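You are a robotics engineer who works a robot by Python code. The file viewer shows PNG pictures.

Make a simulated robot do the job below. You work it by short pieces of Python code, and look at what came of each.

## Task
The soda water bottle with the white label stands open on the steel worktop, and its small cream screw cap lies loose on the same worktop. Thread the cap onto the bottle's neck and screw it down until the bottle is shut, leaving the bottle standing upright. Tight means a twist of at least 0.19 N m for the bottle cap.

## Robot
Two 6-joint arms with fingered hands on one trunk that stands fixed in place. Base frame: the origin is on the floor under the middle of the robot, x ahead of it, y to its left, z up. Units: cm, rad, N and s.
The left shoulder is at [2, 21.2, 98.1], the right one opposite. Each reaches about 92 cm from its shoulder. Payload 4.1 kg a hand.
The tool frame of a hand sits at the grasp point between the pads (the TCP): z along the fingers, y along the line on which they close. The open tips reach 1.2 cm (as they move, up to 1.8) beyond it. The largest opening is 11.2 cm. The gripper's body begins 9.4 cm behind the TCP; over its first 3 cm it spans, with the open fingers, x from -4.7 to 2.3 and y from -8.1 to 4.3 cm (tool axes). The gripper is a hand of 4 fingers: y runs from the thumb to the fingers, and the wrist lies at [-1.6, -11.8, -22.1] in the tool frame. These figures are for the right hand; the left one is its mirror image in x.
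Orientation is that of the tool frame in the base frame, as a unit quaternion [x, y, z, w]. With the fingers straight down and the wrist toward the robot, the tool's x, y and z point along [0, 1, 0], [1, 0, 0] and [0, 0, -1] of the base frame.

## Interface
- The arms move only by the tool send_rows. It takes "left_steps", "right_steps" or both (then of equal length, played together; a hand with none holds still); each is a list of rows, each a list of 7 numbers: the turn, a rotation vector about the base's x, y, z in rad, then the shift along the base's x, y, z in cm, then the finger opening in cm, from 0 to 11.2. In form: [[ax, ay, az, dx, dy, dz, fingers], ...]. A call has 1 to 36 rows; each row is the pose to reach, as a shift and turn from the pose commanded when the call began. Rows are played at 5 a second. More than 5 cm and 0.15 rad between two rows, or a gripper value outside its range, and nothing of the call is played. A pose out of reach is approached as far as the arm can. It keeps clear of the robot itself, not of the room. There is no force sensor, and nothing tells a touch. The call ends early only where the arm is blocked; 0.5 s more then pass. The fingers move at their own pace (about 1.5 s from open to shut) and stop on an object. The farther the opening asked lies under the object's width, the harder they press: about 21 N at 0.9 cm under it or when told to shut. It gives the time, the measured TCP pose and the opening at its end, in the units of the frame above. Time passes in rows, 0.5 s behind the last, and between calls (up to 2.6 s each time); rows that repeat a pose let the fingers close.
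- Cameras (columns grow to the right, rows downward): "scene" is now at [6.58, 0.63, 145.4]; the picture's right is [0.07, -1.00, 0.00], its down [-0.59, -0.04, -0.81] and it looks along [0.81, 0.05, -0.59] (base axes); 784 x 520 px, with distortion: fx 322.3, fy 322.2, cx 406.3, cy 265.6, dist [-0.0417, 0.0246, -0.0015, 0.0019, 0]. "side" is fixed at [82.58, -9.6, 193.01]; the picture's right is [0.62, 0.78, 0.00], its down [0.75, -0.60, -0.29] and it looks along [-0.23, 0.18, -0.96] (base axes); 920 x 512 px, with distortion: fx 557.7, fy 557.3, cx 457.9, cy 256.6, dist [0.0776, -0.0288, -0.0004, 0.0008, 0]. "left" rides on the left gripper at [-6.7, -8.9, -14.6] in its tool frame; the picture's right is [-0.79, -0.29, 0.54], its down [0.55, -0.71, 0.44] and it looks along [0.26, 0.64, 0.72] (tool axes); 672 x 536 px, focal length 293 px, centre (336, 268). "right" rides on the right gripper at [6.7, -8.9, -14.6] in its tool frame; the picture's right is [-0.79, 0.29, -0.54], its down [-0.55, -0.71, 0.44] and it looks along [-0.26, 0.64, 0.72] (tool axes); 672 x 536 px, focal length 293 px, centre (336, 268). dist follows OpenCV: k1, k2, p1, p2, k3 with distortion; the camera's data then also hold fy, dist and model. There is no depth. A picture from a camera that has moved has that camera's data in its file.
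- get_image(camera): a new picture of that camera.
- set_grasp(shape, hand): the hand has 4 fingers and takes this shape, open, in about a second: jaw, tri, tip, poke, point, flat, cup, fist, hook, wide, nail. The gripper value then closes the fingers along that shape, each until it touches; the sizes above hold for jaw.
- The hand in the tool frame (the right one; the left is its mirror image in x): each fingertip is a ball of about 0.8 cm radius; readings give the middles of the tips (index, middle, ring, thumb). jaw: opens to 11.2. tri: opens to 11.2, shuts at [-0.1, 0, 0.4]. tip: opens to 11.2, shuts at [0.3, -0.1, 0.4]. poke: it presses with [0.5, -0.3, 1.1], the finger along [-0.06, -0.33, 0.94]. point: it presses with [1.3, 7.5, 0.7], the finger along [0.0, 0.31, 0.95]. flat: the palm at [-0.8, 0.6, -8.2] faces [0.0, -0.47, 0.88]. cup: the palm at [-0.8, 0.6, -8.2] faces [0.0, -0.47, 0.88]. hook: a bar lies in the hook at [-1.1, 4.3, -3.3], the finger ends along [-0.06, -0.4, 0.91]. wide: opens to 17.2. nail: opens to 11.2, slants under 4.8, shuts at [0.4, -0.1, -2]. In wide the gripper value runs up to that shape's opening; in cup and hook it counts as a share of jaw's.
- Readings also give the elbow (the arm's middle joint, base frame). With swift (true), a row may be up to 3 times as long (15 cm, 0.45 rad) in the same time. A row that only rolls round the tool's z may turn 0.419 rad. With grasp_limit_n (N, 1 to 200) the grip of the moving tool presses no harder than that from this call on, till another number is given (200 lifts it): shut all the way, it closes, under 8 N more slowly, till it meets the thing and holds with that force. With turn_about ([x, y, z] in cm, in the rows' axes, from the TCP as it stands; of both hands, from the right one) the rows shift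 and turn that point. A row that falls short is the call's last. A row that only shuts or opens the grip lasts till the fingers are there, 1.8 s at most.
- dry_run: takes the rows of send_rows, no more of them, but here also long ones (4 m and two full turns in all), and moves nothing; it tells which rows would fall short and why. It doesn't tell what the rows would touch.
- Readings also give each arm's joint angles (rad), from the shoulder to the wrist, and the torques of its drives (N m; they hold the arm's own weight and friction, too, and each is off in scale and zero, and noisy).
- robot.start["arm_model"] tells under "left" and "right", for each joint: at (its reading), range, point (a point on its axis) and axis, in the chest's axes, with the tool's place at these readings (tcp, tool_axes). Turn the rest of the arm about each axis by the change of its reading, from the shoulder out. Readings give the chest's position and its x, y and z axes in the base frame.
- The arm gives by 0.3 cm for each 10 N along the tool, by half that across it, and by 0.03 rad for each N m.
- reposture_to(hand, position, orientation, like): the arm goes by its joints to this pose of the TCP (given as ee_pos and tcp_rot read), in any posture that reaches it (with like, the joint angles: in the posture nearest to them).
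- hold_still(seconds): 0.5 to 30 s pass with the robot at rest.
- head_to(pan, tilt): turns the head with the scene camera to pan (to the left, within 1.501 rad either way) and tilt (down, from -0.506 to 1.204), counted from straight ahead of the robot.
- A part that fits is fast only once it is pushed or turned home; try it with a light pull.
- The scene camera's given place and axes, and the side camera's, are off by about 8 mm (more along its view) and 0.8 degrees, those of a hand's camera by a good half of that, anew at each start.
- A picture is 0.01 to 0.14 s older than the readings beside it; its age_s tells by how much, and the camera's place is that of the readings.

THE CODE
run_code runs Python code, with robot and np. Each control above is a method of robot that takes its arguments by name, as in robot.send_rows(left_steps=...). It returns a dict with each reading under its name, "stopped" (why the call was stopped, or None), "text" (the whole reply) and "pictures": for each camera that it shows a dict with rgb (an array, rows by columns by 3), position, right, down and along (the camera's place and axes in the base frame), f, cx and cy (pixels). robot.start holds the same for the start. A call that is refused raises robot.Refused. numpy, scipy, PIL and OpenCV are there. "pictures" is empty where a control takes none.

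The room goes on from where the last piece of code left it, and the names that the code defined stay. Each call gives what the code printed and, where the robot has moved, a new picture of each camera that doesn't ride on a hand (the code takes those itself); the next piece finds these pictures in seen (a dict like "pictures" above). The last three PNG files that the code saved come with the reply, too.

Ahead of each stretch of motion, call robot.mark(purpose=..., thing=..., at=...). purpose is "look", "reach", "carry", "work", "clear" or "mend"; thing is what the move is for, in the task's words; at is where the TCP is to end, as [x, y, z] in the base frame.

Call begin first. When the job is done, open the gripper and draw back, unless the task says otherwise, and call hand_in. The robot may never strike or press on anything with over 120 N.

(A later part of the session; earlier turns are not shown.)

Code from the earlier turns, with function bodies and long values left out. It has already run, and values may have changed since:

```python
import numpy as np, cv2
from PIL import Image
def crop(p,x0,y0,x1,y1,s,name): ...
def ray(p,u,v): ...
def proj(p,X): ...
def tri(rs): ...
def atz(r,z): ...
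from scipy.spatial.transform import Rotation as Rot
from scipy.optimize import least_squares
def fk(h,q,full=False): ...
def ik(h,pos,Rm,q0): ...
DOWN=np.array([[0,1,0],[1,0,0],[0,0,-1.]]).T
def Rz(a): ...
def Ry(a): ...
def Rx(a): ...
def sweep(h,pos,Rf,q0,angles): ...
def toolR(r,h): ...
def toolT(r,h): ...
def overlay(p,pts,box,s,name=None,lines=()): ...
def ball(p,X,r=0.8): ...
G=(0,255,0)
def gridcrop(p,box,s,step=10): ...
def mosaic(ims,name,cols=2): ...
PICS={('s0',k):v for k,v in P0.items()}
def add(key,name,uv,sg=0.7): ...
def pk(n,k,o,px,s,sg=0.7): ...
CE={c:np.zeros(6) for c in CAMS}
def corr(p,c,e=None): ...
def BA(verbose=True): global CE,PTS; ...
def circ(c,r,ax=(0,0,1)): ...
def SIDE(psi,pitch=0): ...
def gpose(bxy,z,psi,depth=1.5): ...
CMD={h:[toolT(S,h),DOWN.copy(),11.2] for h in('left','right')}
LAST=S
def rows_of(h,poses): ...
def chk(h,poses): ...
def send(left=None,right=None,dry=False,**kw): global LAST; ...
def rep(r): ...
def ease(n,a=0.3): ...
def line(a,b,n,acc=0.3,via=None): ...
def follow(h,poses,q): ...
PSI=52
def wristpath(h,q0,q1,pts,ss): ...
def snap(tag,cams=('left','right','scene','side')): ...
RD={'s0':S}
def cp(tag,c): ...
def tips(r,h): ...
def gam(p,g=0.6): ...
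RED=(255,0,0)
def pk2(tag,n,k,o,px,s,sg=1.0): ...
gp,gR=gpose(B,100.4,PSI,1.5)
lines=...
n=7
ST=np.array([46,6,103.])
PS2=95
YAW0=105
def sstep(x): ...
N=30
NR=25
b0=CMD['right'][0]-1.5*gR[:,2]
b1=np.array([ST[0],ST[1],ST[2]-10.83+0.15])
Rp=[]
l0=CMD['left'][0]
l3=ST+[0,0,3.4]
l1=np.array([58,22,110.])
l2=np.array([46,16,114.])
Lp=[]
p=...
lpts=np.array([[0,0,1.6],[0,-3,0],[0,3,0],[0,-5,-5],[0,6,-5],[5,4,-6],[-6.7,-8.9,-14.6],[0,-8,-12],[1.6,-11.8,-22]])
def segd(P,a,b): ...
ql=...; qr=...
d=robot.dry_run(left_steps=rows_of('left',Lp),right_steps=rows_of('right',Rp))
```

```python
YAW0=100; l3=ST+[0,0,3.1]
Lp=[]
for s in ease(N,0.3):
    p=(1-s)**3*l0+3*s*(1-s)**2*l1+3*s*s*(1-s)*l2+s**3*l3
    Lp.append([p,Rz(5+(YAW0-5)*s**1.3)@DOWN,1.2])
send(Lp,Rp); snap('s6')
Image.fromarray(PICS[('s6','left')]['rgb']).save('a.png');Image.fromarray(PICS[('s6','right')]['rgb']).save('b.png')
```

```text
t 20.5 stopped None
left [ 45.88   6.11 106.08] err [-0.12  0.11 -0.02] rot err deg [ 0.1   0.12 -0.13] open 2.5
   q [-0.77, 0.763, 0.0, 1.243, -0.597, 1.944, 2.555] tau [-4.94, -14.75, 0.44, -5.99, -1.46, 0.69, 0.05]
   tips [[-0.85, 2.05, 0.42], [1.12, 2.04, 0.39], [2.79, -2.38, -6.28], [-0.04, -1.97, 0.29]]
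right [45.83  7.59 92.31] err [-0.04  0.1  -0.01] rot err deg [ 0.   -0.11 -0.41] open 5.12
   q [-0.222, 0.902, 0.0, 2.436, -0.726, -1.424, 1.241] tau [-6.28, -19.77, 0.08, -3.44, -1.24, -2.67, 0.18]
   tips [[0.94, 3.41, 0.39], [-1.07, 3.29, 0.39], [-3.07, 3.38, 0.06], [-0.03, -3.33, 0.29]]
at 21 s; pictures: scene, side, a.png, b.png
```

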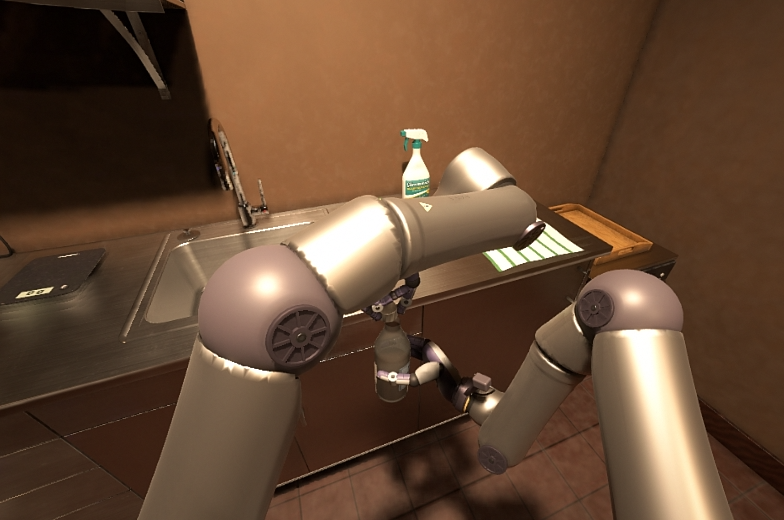

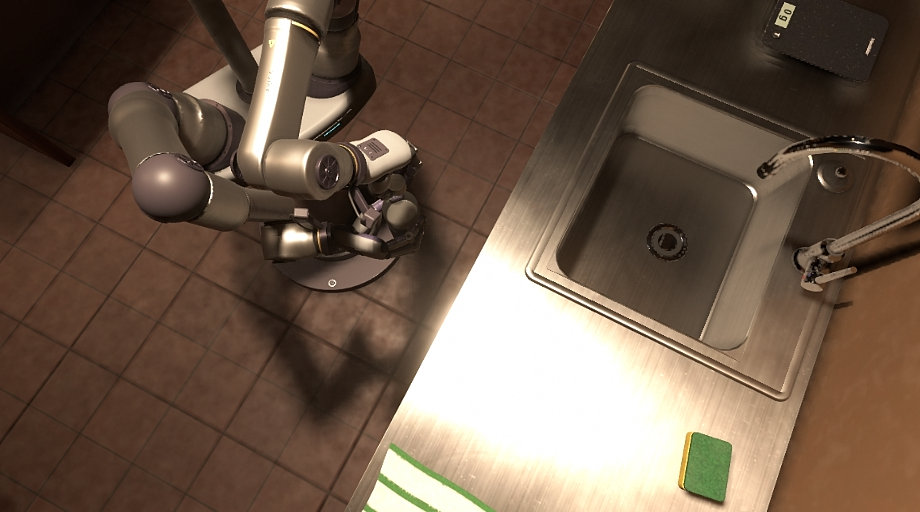

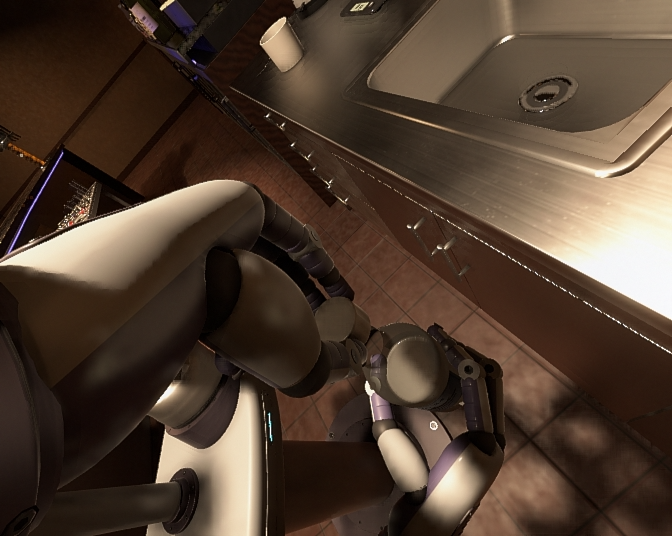

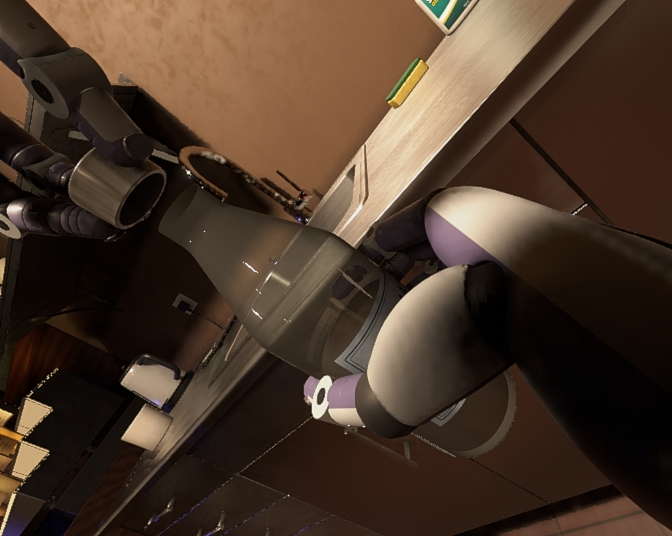

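```python
def avg(c,n=6):
    ps=[robot.get_image(camera=c)['pictures'][c] for _ in range(n)]
    p=dict(ps[-1]); p['rgb']=np.mean([q['rgb'].astype(float) for q in ps],0).round().astype(np.uint8); return p
for c in('left','right','scene','side'): PICS[('s6',c)]=avg(c)
overlay(gam(cp('s6','right'),0.5),[],(55,130,245,280),6,'a.png')
overlay(gam(cp('s6','left'),0.5),[],(300,280,460,420),7,'b.png')
mosaic([overlay(gam(cp('s6','scene'),0.55),[],(360,280,430,410),7),overlay(gam(cp('s6','side'),0.55),[],(360,150,430,260),7)],'c.png')
for c in('left','right'): print(c,PICS[('s6',c)]['position'],PICS[('s6',c)]['along'])
```

```text
left [ 53.99  -1.53 120.73] [-0.37  0.59 -0.72]
right [38.18 -7.74 99.12] [ 0.58  0.77 -0.26]
at 21 s; pictures: a.png, b.png, c.png
```

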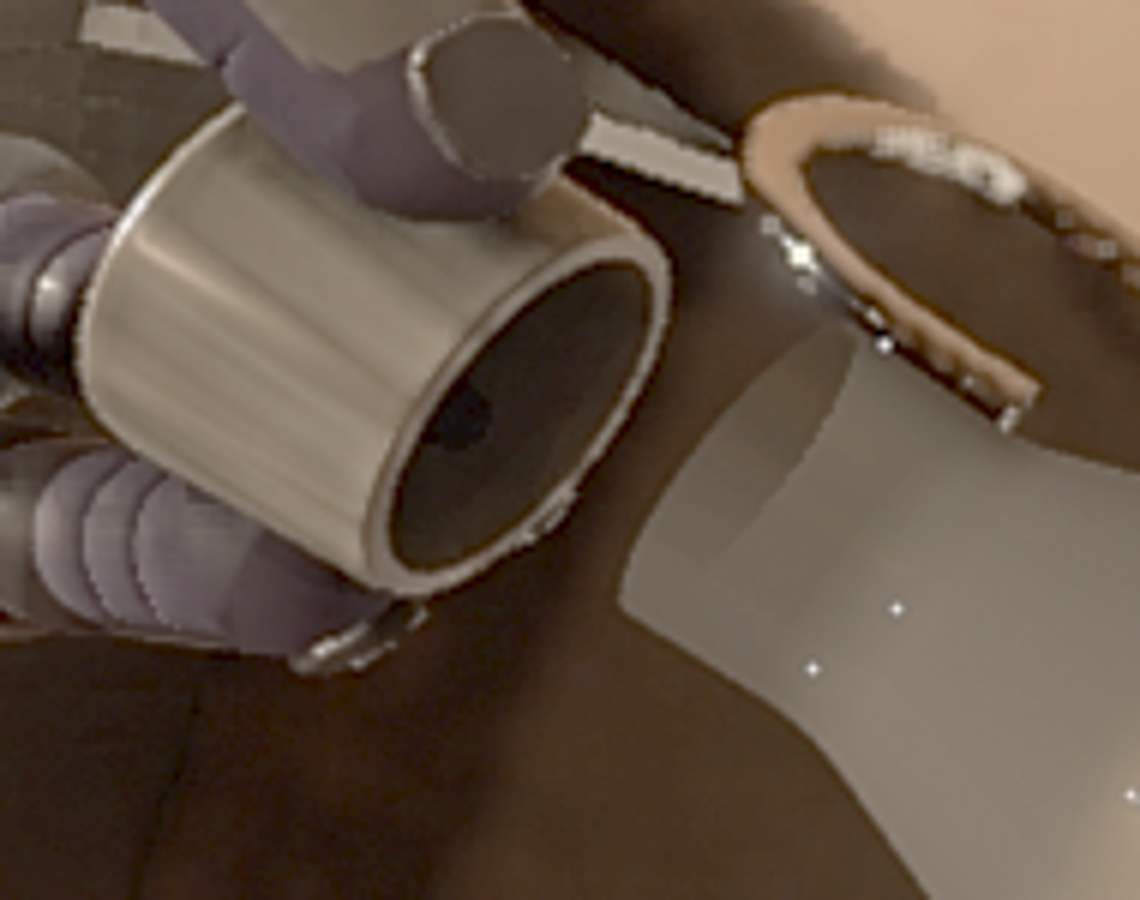

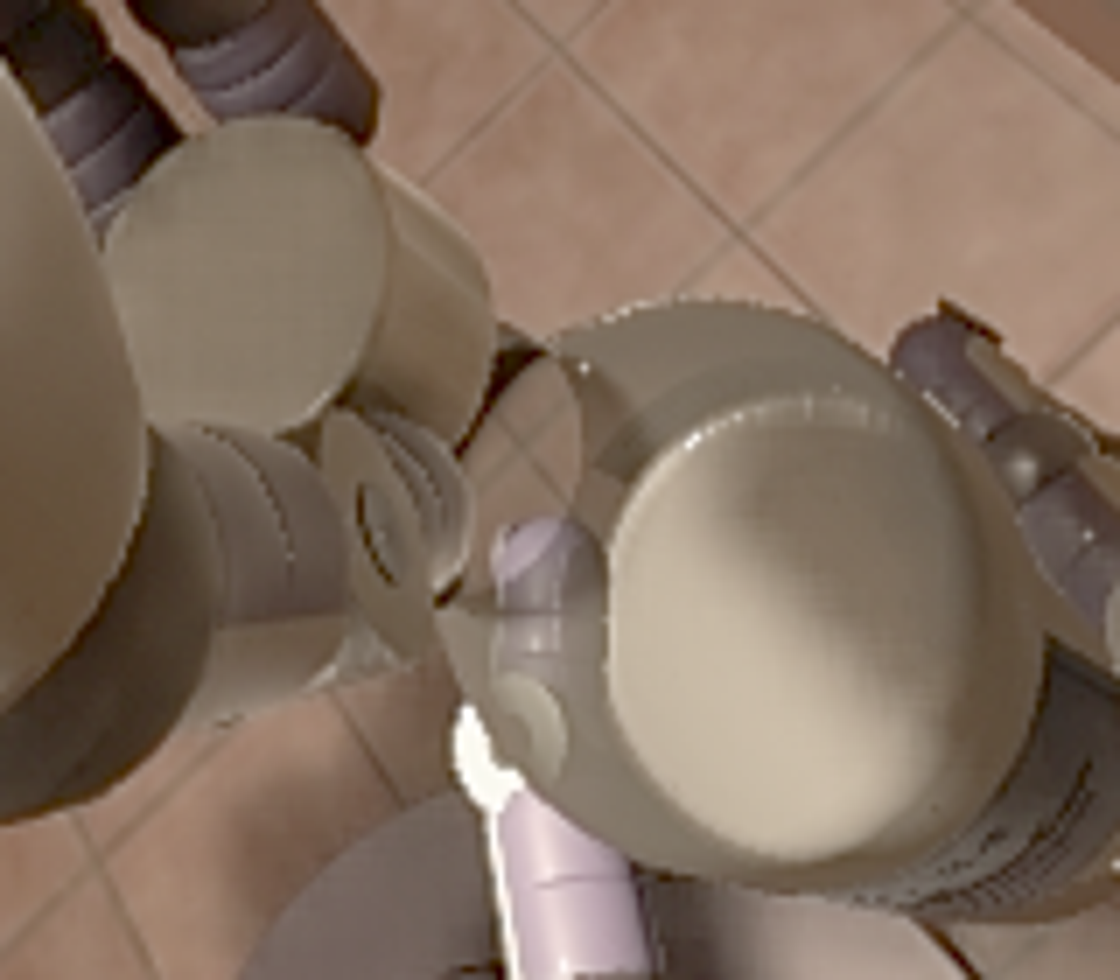

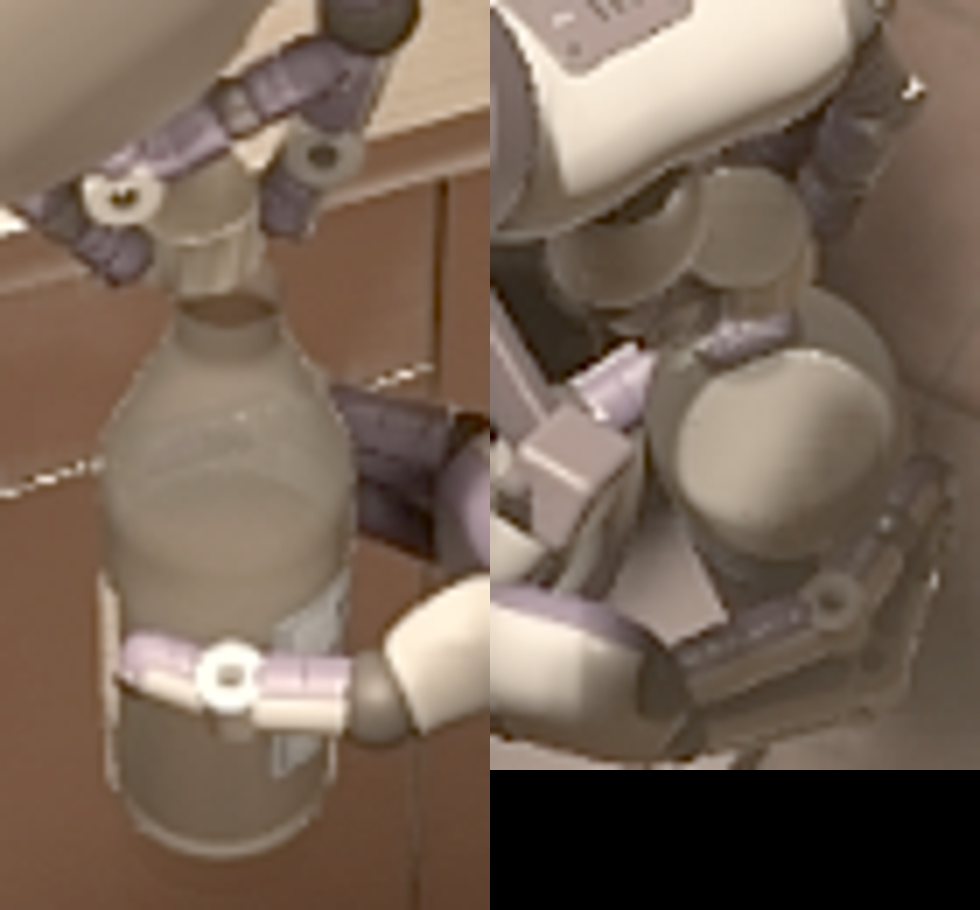

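```python
def Z(o,s,pts): return np.array(pts,float)/s+np.array(o)
oR=(55,130);oL=(300,280)
E={ # (cam,feature): points
('right','capbot'):Z(oR,6,[(668,280),(660,330),(630,405),(585,470),(460,580),(420,595),(380,585),(362,550),(375,480),(410,405),(470,325),(540,265),(600,238),(645,243)]),
('right','capin'):Z(oR,6,[(650,290),(635,350),(590,435),(520,510),(450,560),(410,568),(388,535),(400,470),(440,395),(500,325),(570,272),(620,260)]),
('right','captop'):Z(oR,6,[(240,103),(190,140),(135,205),(98,275),(80,345),(88,400)]),
('right','capside'):Z(oR,6,[(150,463),(250,522),(340,575),(580,185),(620,213)]),
('right','mouth'):Z(oR,6,[(620,590),(635,540),(680,460),(740,395),(800,345),(855,345),(835,405),(790,470),(740,530)]),
('right','neck'):Z(oR,6,[(660,635),(720,668),(770,703),(900,365),(980,418)]),
('left','captop'):Z(oL,7,[(105,245),(140,185),(200,135),(270,115),(330,128),(370,170),(388,240),(380,310),(350,375),(300,420)]),
('left','capbot'):Z(oL,7,[(470,245),(490,300),(492,360),(475,420),(455,455)]),
('left','capside'):Z(oL,7,[(400,178),(440,213)]),
('left','mouth'):Z(oL,7,[(550,358),(575,400),(582,450),(570,510)]),
('scene','capside'):Z((360,280),7,[(157,250),(261,245)]),
('scene','capbot'):Z((360,280),7,[(185,292),(212,297),(240,290)]),
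('scene','neck'):Z((360,280),7,[(176,315),(282,310)]),
('scene','mouth'):Z((360,280),7,[(200,318),(230,326),(260,317)]),
('scene','body'):Z((360,280),7,[(103,500),(106,560),(357,490),(351,560),(119,780),(336,760)]),
('side','captop'):Z((360,150),7,[(250,167),(295,185),(317,230),(300,272),(255,290),(215,275)]),
}
def cdist(p,c,r,ax,uv):
    t=np.linspace(0,2*np.pi,241)[:,None]
    ax=ax/np.linalg.norm(ax);a=np.cross(ax,[1,0,0]);a/=np.linalg.norm(a);b=np.cross(ax,a)
    P=proj(p,c+r*(np.cos(t)*a+np.sin(t)*b)); out=[]
    A=P[:-1];D=P[1:]-A
    for q in uv:
        tt=np.clip(((q-A)*D).sum(1)/(D*D).sum(1),0,1); dd=q-(A+tt[:,None]*D); i=np.argmin((dd*dd).sum(1))
        out.append((D[i,0]*dd[i,1]-D[i,1]*dd[i,0])/np.linalg.norm(D[i]))
    return np.array(out)
def sdist(p,c,r,ax,uv):
    out=[]
    for q in uv:
        o,d=ray(p,*q); n=np.cross(d,ax);n/=np.linalg.norm(n)
        out.append((abs((c-o)@n)-r)*p['f']/np.linalg.norm(c-o))
    return np.array(out)
def unpack(x):
    return dict(cb=x[0:3],ca=np.r_[x[3:5],1]/np.linalg.norm(np.r_[x[3:5],1]),m=x[5:8],ba=np.r_[x[8:10],1]/np.linalg.norm(np.r_[x[8:10],1]),R=x[10],H=x[11],Ri=x[12],rn=x[13],rb=x[14])
def fit(tag,E,x0,prior=None):
    cams=sorted({k[0] for k in E})
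    def f(x):
        M=unpack(x); r=[]
        ps={}
        for i,c in enumerate(cams):
            e=CE[c].copy(); e[:3]+=x[15+3*i:18+3*i]; ps[c]=corr(PICS[(tag,c)],c,e)
            r+=list(x[15+3*i:18+3*i]/(0.15 if c in('left','right') else 0.4))
        for (c,ft),uv in E.items():
            p=ps[c]
            d={'capbot':lambda:cdist(p,M['cb'],M['R'],M['ca'],uv),'capin':lambda:cdist(p,M['cb'],M['Ri'],M['ca'],uv),
               'captop':lambda:cdist(p,M['cb']+M['H']*M['ca'],M['R']-0.02,M['ca'],uv),'capside':lambda:sdist(p,M['cb']+M['ca'],M['R'],M['ca'],uv),
               'mouth':lambda:cdist(p,M['m'],M['rn'],M['ba'],uv),'neck':lambda:sdist(p,M['m'],M['rn'],M['ba'],uv),'body':lambda:sdist(p,M['m']-11*M['ba'],M['rb'],M['ba'],uv)}[ft]()
            r+=list(d/0.5)
        r+=list(x[[3,4,8,9]]/0.08)+[(x[14]-3.42)/0.05]
        if prior is not None: r+=list((x[10:15]-prior)/0.01)
        return np.array(r),ps
    r=least_squares(lambda x:f(x)[0],np.r_[x0[:15],np.zeros(3*len(cams))],loss='soft_l1',f_scale=1.5)
    M=unpack(r.x); cov=np.linalg.inv(r.jac.T@r.jac)
    J=np.zeros((3,len(r.x)));J[:,:3]=np.eye(3);J[:,5:8]=-np.eye(3)
    print('rms',np.sqrt(np.mean(r.fun**2)).round(2),{k:np.round(v,3).tolist() for k,v in M.items()})
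    print('cap-mouth',M['cb']-M['m'],'sd',np.sqrt(np.diag(J@cov@J.T)),'tilt cap',np.degrees(M['ca'][:2]),'bottle',np.degrees(M['ba'][:2]),'sd',np.degrees(np.sqrt(np.diag(cov))[[3,4,8,9]]));print(r.x[15:])
    return r.x,M,f(r.x)[1]
def mlines(M): return [(circ(M['cb'],M['R'],M['ca']),RED),(circ(M['cb']+M['H']*M['ca'],M['R'],M['ca']),RED),(circ(M['m'],M['rn'],M['ba']),G),(circ(M['m']-1.5*M['ba'],M['rn'],M['ba']),G)]+[(circ(M['m']-d*M['ba'],M['rb'],M['ba']),G) for d in(7.2,11,20)]
x6,M6,ps6=fit('s6',E,np.array([45.9,6.2,104.5,0,0,46,6,103,0,0,1.6,1.9,1.4,1.35,3.42]))
overlay(gam(ps6['right'],0.5),[],(55,130,535,480),2,'a.png',mlines(M6))
overlay(gam(ps6['left'],0.5),[],(300,280,480,440),6,'b.png',mlines(M6))
mosaic([overlay(gam(ps6['scene'],0.55),[],(360,280,430,410),7,None,mlines(M6)),overlay(gam(ps6['side'],0.55),[],(360,150,430,260),7,None,mlines(M6))],'c.png')
```

```text
rms 1.04 {'cb': [45.845, 6.11, 104.803], 'ca': [-0.005, 0.023, 1.0], 'm': [46.079, 5.422, 103.29], 'ba': [0.015, -0.033, 0.999], 'R': 1.622, 'H': 1.905, 'Ri': 1.372, 'rn': 1.339, 'rb': 3.39}
cap-mouth [-0.23  0.69  1.51] sd [0.02 0.04 0.02] tilt cap [-0.3   1.34] bottle [ 0.89 -1.91] sd [0.27 0.3  0.49 0.27]
[ 0.13  0.16 -0.07 -0.18  0.08  0.12  0.06 -0.07 -0.29 -0.09  0.08 -0.04]
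at 21 s; pictures: a.png, b.png, c.png
```

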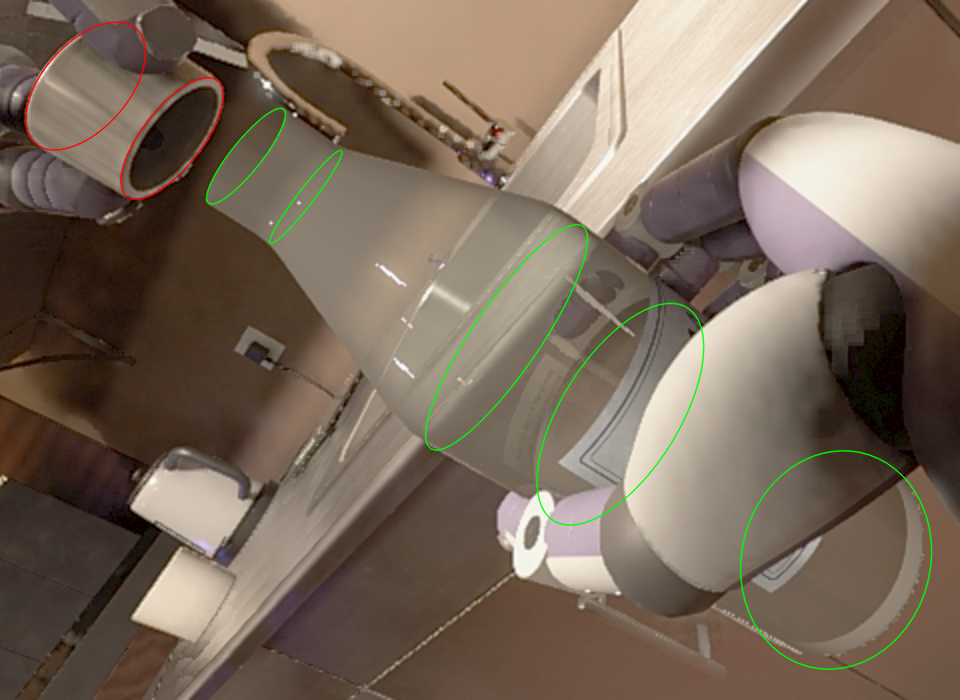

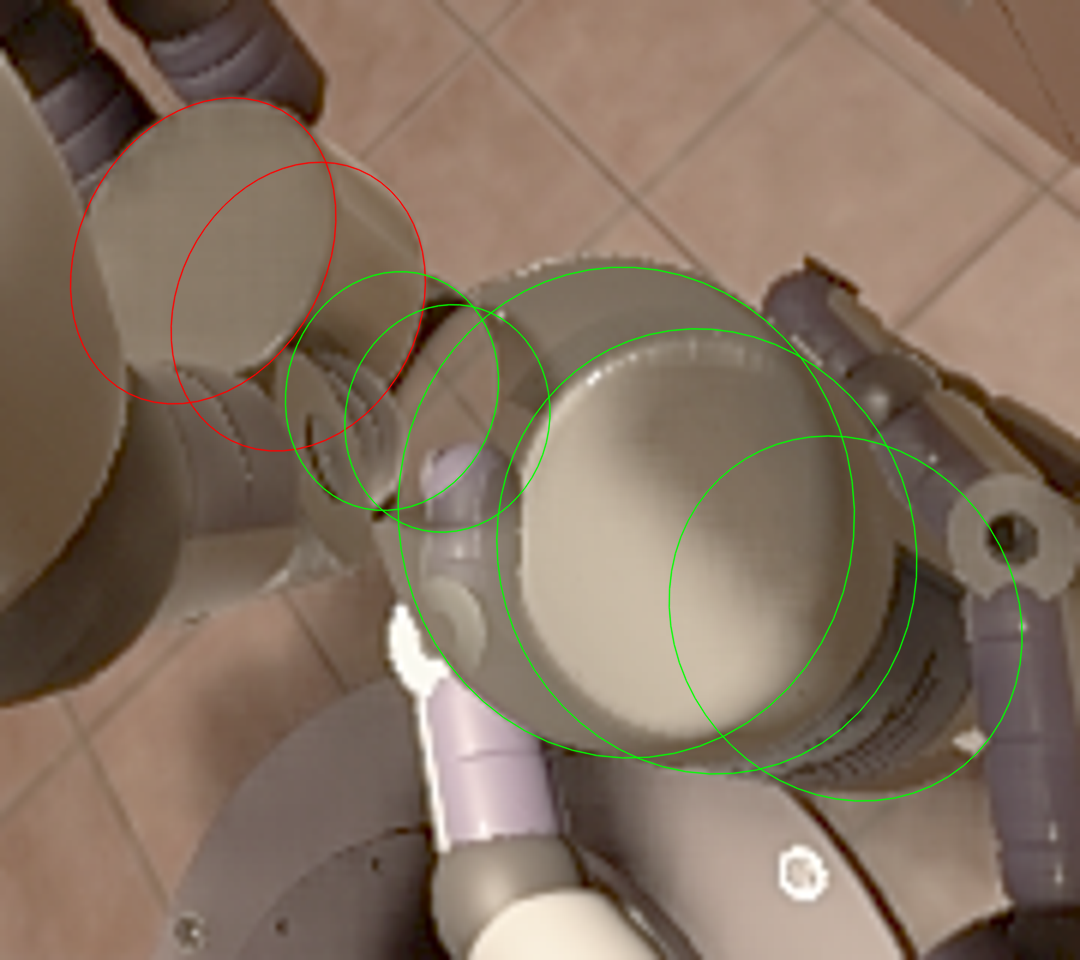

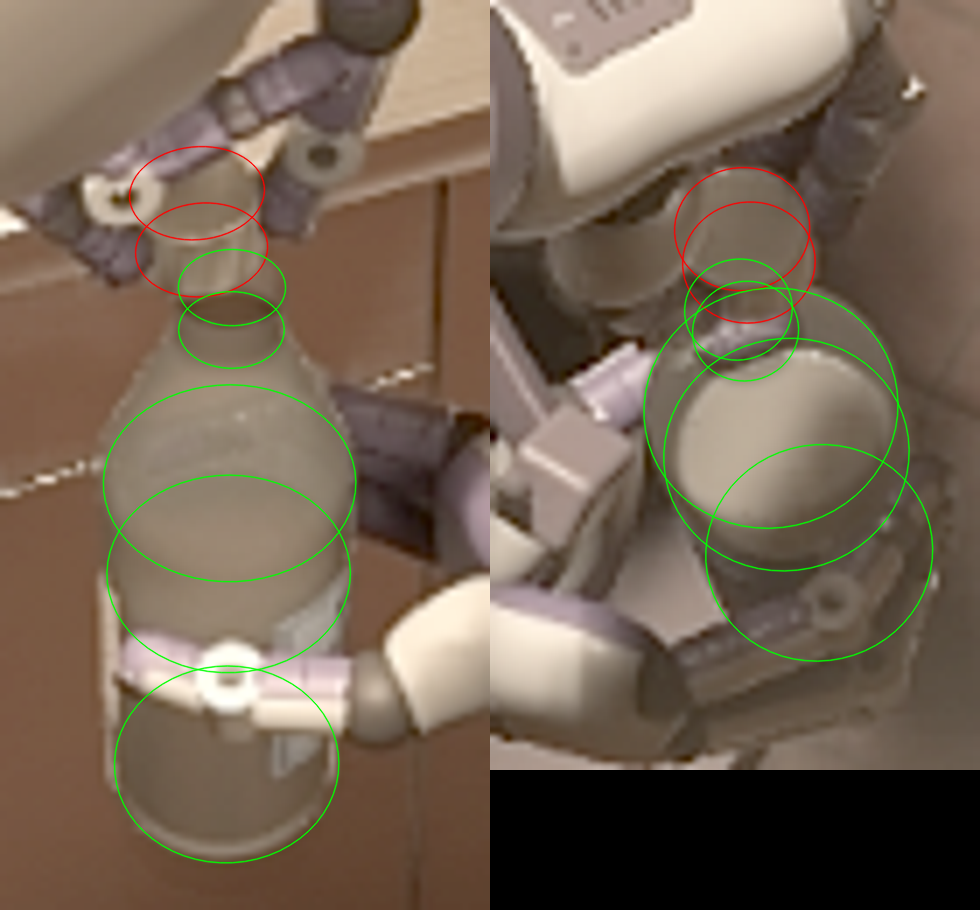

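```python
overlay(gam(ps6['right'],0.5),[],(230,200,530,470),4,'a.png')
```

```text
at 21 s; pictures: a.png
```

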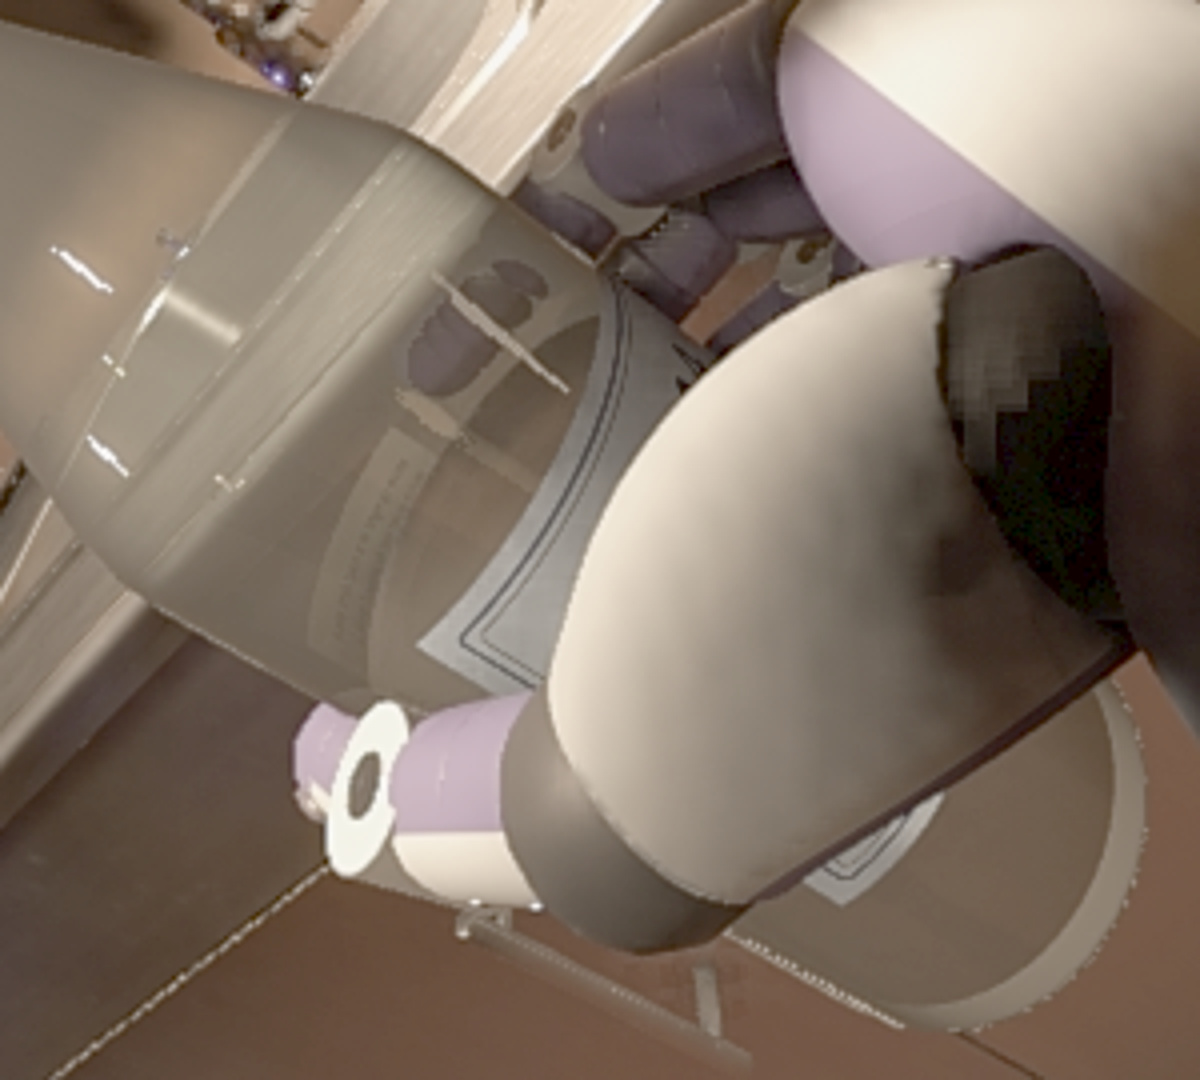

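```python
E[('right','body')]=Z((230,200),4,[(160,611),(250,661),(320,700),(760,950),(850,998),(450,162),(500,197),(590,262),(690,335)])
E[('left','body')]=Z(oL,7,[(1000,868)])[:0]
del E[('left','body')]
x6,M6,ps6=fit('s6',E,x6)
overlay(gam(ps6['right'],0.5),[],(55,130,535,480),2,'a.png',mlines(M6))
overlay(gam(ps6['left'],0.5),[],(300,280,480,440),6,'b.png',mlines(M6))
# the bottle's image in the right camera, then and now
mosaic([overlay(gam(PICS[(t,'right')],0.6),[],(130,160,530,480),1) for t in('s2','s4','s5','s6')],'c.png')
```

```text
rms 1.06 {'cb': [45.85, 6.118, 104.81], 'ca': [-0.005, 0.024, 1.0], 'm': [46.077, 5.444, 103.295], 'ba': [0.003, -0.033, 0.999], 'R': 1.624, 'H': 1.909, 'Ri': 1.374, 'rn': 1.349, 'rb': 3.389}
cap-mouth [-0.23  0.67  1.51] sd [0.02 0.04 0.02] tilt cap [-0.31  1.38] bottle [ 0.15 -1.87] sd [0.27 0.3  0.14 0.24]
[ 0.13  0.14 -0.07 -0.17  0.08  0.11  0.05 -0.06 -0.25 -0.08  0.07 -0.04]
at 21 s; pictures: a.png, b.png, c.png
```

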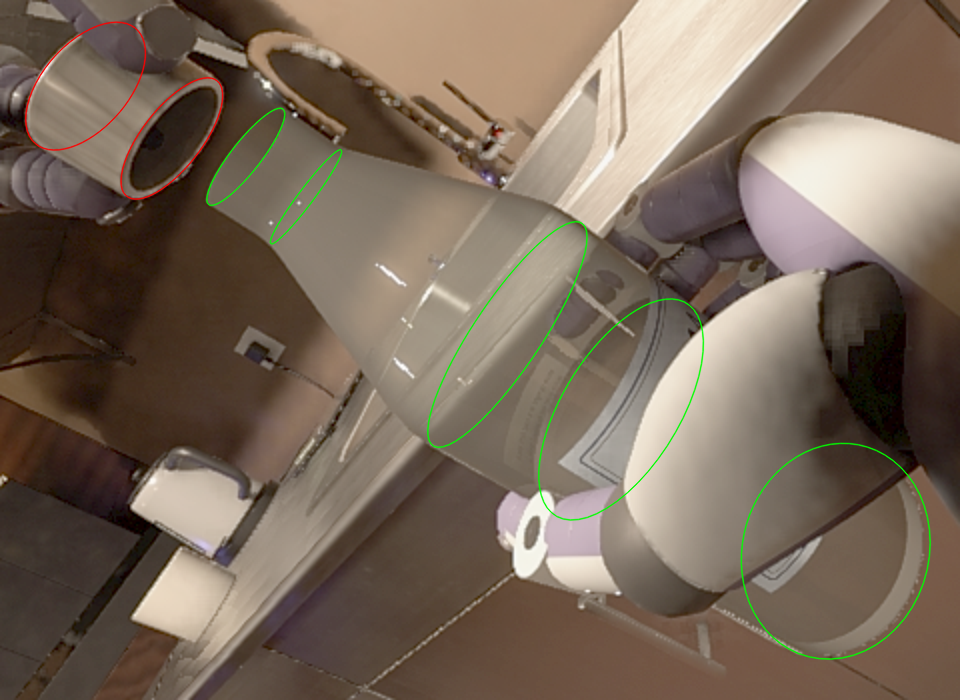

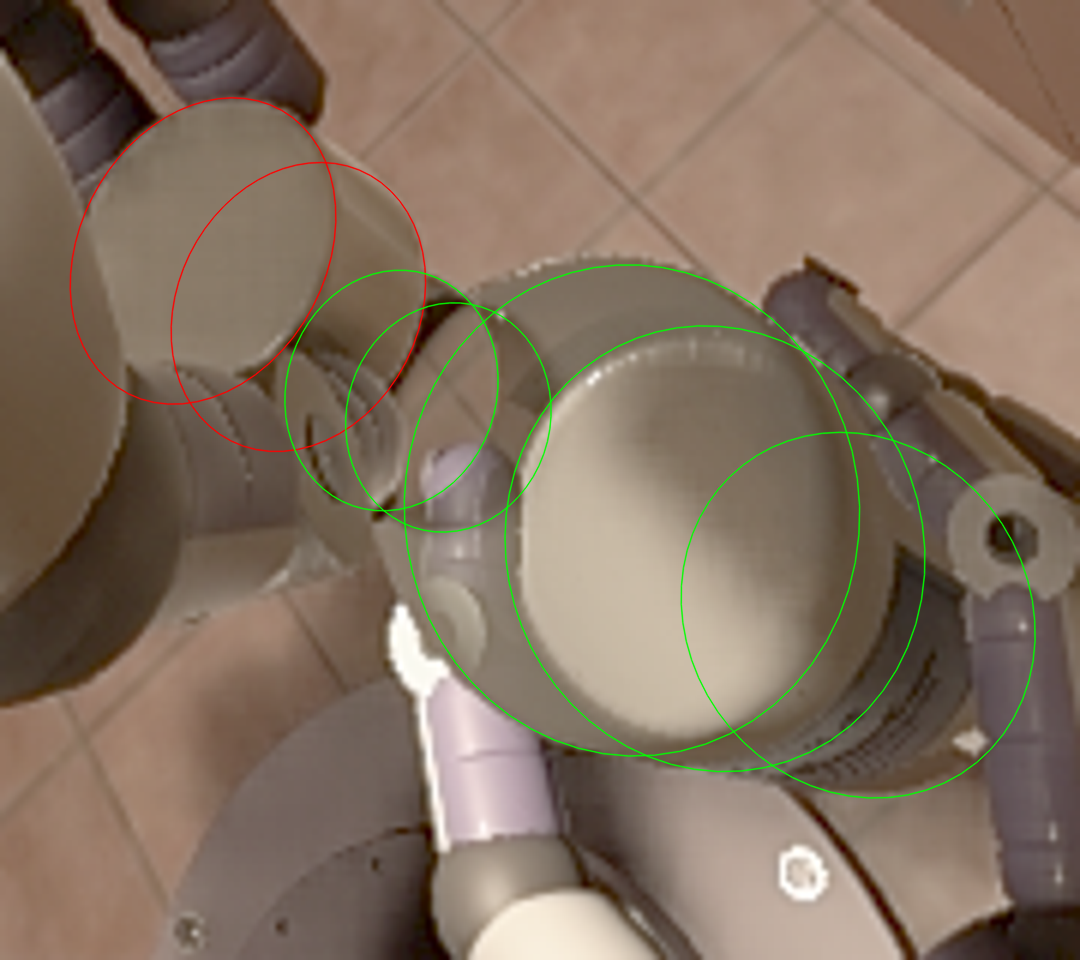

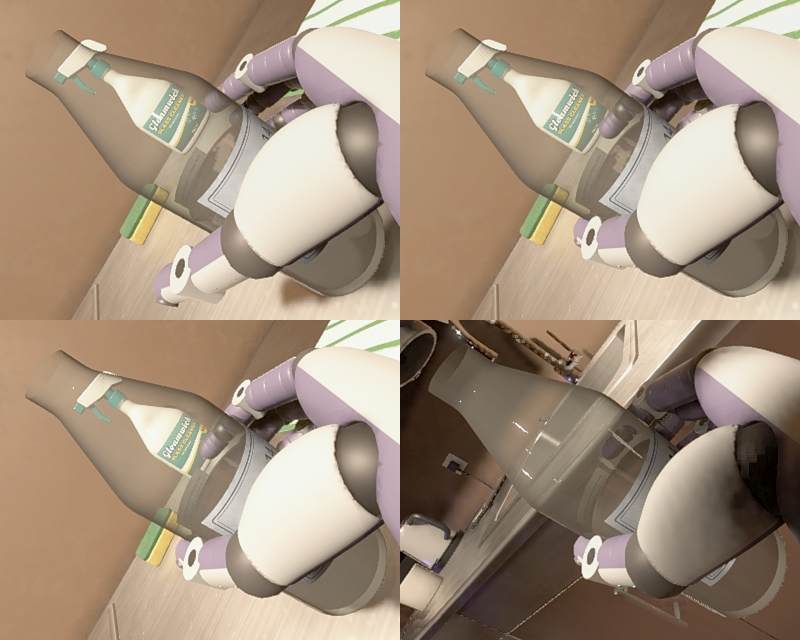

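```python
def align(a,b):
    v=np.cross(a,b); s=np.linalg.norm(v); return Rot.from_rotvec(v/s*np.arcsin(s)).as_matrix() if s>1e-9 else np.eye(3)
def moved(h,Rr,c,c2,o=None):
    p,R,o0=CMD[h]; return [np.array(c2)+Rr@(p-np.array(c)),Rr@R,o0 if o is None else o]
UP=np.array([0,0,1.])
tgt=np.array([M6['cb'][0],M6['cb'][1],M6['m'][2]])
gR2=moved('right',align(M6['ba'],UP),M6['m'],tgt)
ca=M6['ca']*0.8+UP*0.2; ca/=np.linalg.norm(ca)
gL2=moved('left',align(ca,UP),M6['cb'],tgt+[0,0,0.4])
robot.mark(purpose='carry',thing='screw cap onto the bottle neck',at=[float(v) for v in gL2[0]-[0,0,1.5]])
n=5
send(line(CMD['left'],gL2,n,0.45),line(CMD['right'],gR2,n,0.45))
for c in('left','right','scene','side'): PICS[('s7',c)]=avg(c)
RD['s7']=LAST
overlay(gam(cp('s7','right'),0.5),[],(55,130,245,280),6,'a.png')
overlay(gam(cp('s7','left'),0.5),[],(300,280,460,420),7,'b.png')
mosaic([overlay(gam(cp('s7','scene'),0.55),[],(360,280,430,410),7),overlay(gam(cp('s7','side'),0.55),[],(360,150,430,260),7)],'c.png')
```

```text
t 21.9 stopped None
left [ 46.1    6.06 104.98] err [ 0.09  0.08 -0.  ] rot err deg [ 0.02  0.08 -0.13] open 2.5
   q [-0.768, 0.775, 0.0, 1.276, -0.602, 1.922, 2.576] tau [-4.97, -15.17, 0.43, -5.66, -1.47, 0.71, 0.12]
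   tips [[-0.85, 2.05, 0.42], [1.12, 2.04, 0.39], [2.79, -2.38, -6.28], [-0.04, -1.97, 0.29]]
right [45.54  7.69 92.23] err [-0.13 -0.12 -0.03] rot err deg [ 0.15 -0.04  0.16] open 5.11
   q [-0.232, 0.887, 0.0, 2.44, -0.717, -1.389, 1.234] tau [-6.41, -19.67, 0.19, -3.54, -1.22, -2.69, 0.17]
   tips [[0.94, 3.41, 0.39], [-1.07, 3.29, 0.39], [-3.07, 3.38, 0.06], [-0.03, -3.33, 0.29]]
at 22 s; pictures: scene, side, a.png, b.png, c.png
```

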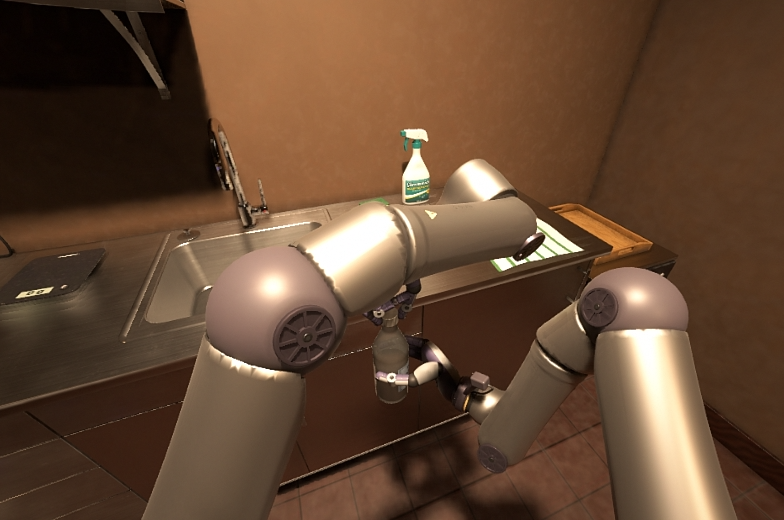

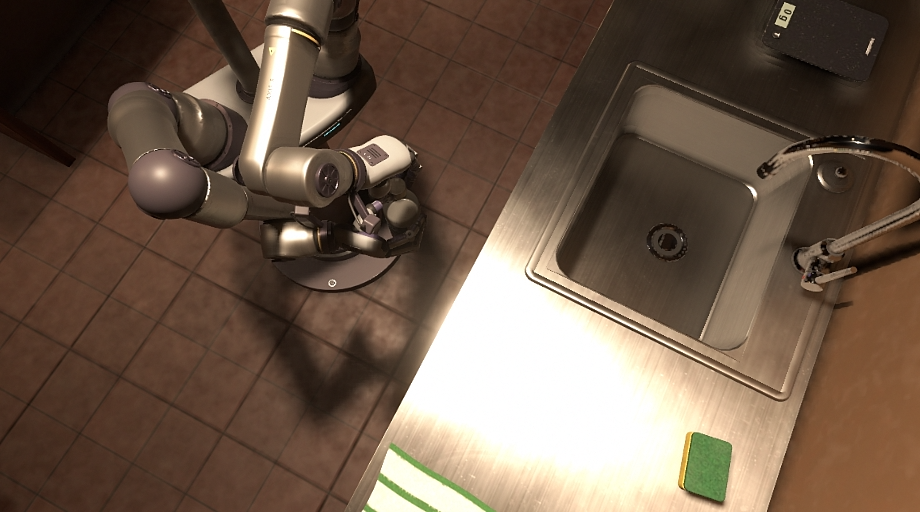

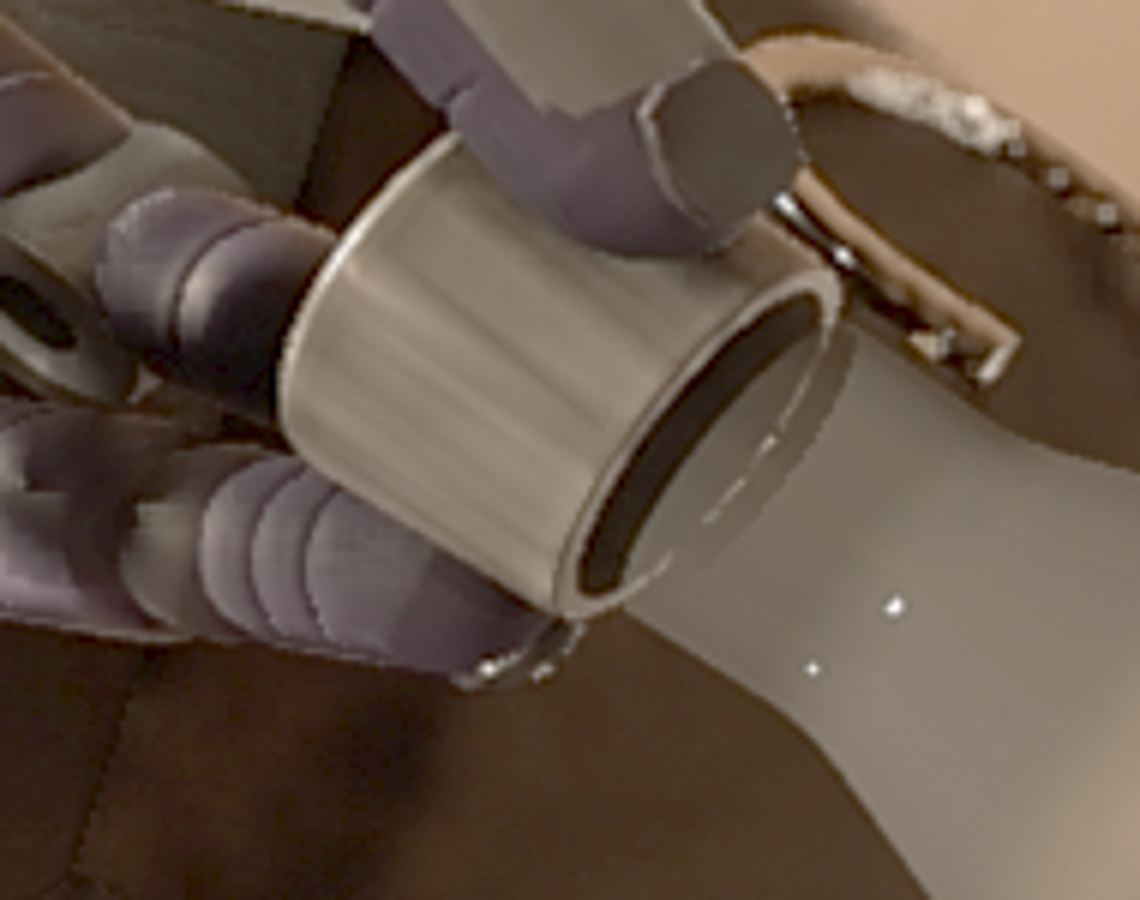

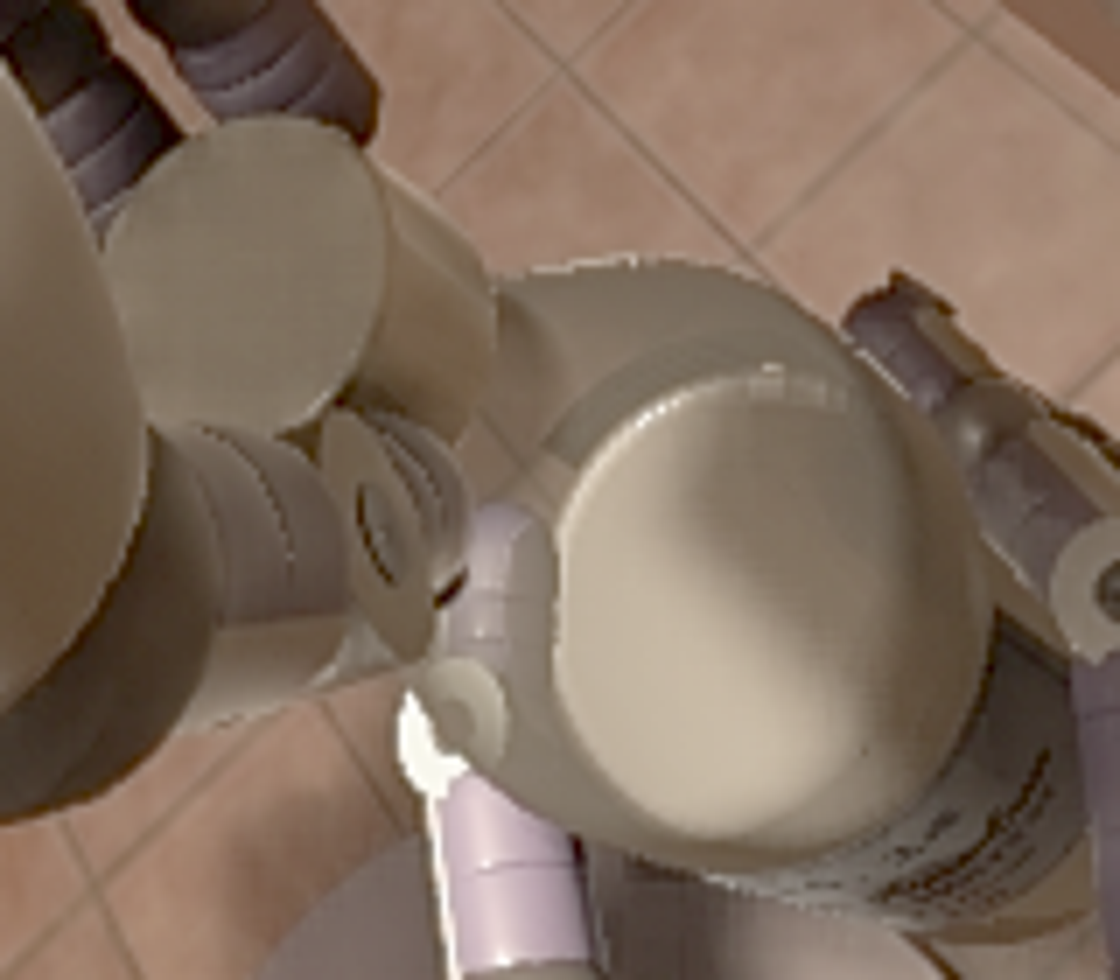

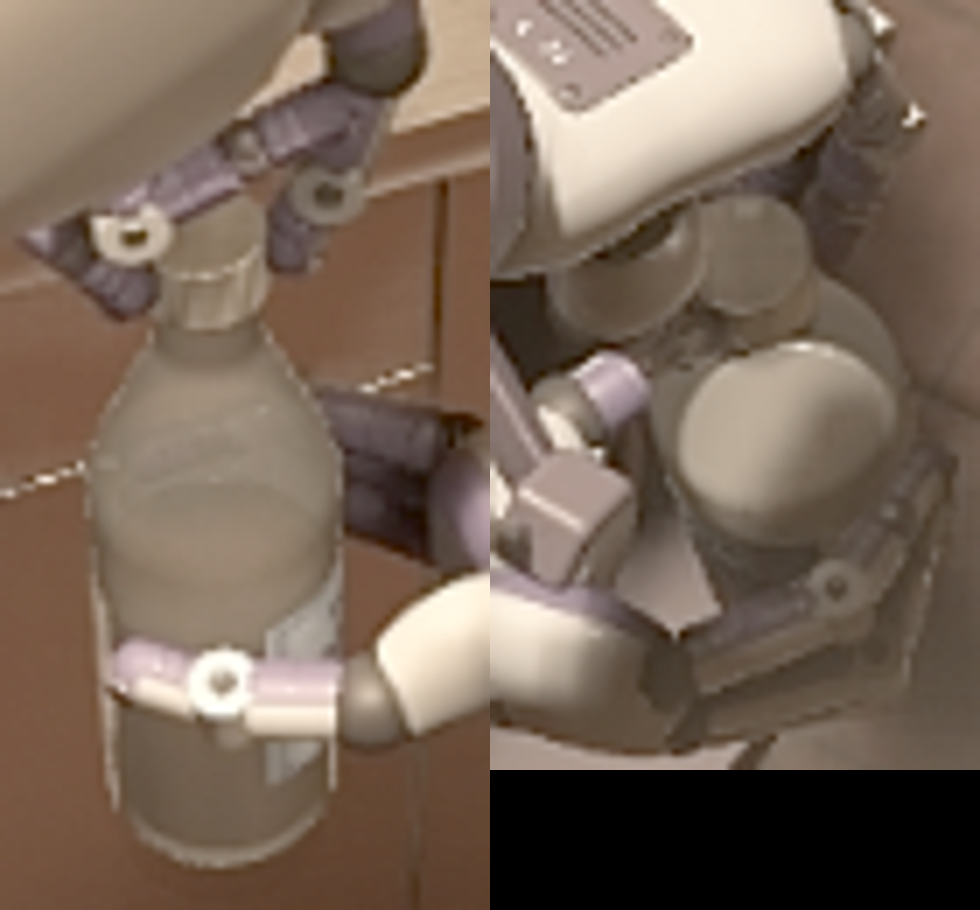

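```python
E7={k:v for k,v in E.items() if k in[('right','mouth'),('right','neck'),('right','body'),('left','captop'),('left','capbot'),('left','capside')]}
E7.update({
('right','capbot'):Z(oR,6,[(841,295),(830,273),(795,271),(740,300),(680,358),(620,433),(570,520),(552,590),(565,615),(600,613),(660,572),(826,345)]),
('right','capin'):Z(oR,6,[(820,300),(800,293),(750,320),(690,380),(630,455),(590,530),(578,580),(595,597)]),
('right','captop'):Z(oR,6,[(450,133),(395,175),(335,248),(290,330),(278,400),(295,445)]),
('right','capside'):Z(oR,6,[(340,490),(450,555),(535,605),(790,235)]),
('scene','capside'):Z((360,280),7,[(158,288),(267,282)]),
('scene','capbot'):Z((360,280),7,[(185,326),(212,332),(240,325)]),
('scene','body'):Z((360,280),7,[(88,500),(92,560),(344,490),(339,560),(331,700)]),
('side','captop'):Z((360,150),7,[(255,193),(298,210),(320,255),(302,298),(260,315),(218,300)]),
})
x7,M7,ps7=fit('s7',E7,x6,prior=x6[10:15])
overlay(gam(ps7['right'],0.5),[],(75,130,245,280),6,'a.png',mlines(M7))
overlay(gam(ps7['left'],0.5),[],(300,280,480,440),6,'b.png',mlines(M7))
mosaic([overlay(gam(ps7['scene'],0.55),[],(360,280,430,410),7,None,mlines(M7)),overlay(gam(ps7['side'],0.55),[],(360,150,430,260),7,None,mlines(M7))],'c.png')
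```

```text
rms 0.94 {'cb': [45.825, 5.946, 103.437], 'ca': [0.004, 0.016, 1.0], 'm': [45.859, 6.016, 103.16], 'ba': [-0.0, -0.007, 1.0], 'R': 1.619, 'H': 1.914, 'Ri': 1.371, 'rn': 1.349, 'rb': 3.393}
cap-mouth [-0.03 -0.07  0.28] sd [0.05 0.1  0.03] tilt cap [0.22 0.9 ] bottle [-0.02 -0.39] sd [0.31 0.38 0.19 0.38]
[ 0.04  0.18 -0.04 -0.15  0.    0.2   0.07  0.09 -0.16 -0.19  0.11 -0.03]
at 22 s; pictures: a.png, b.png, c.png
```

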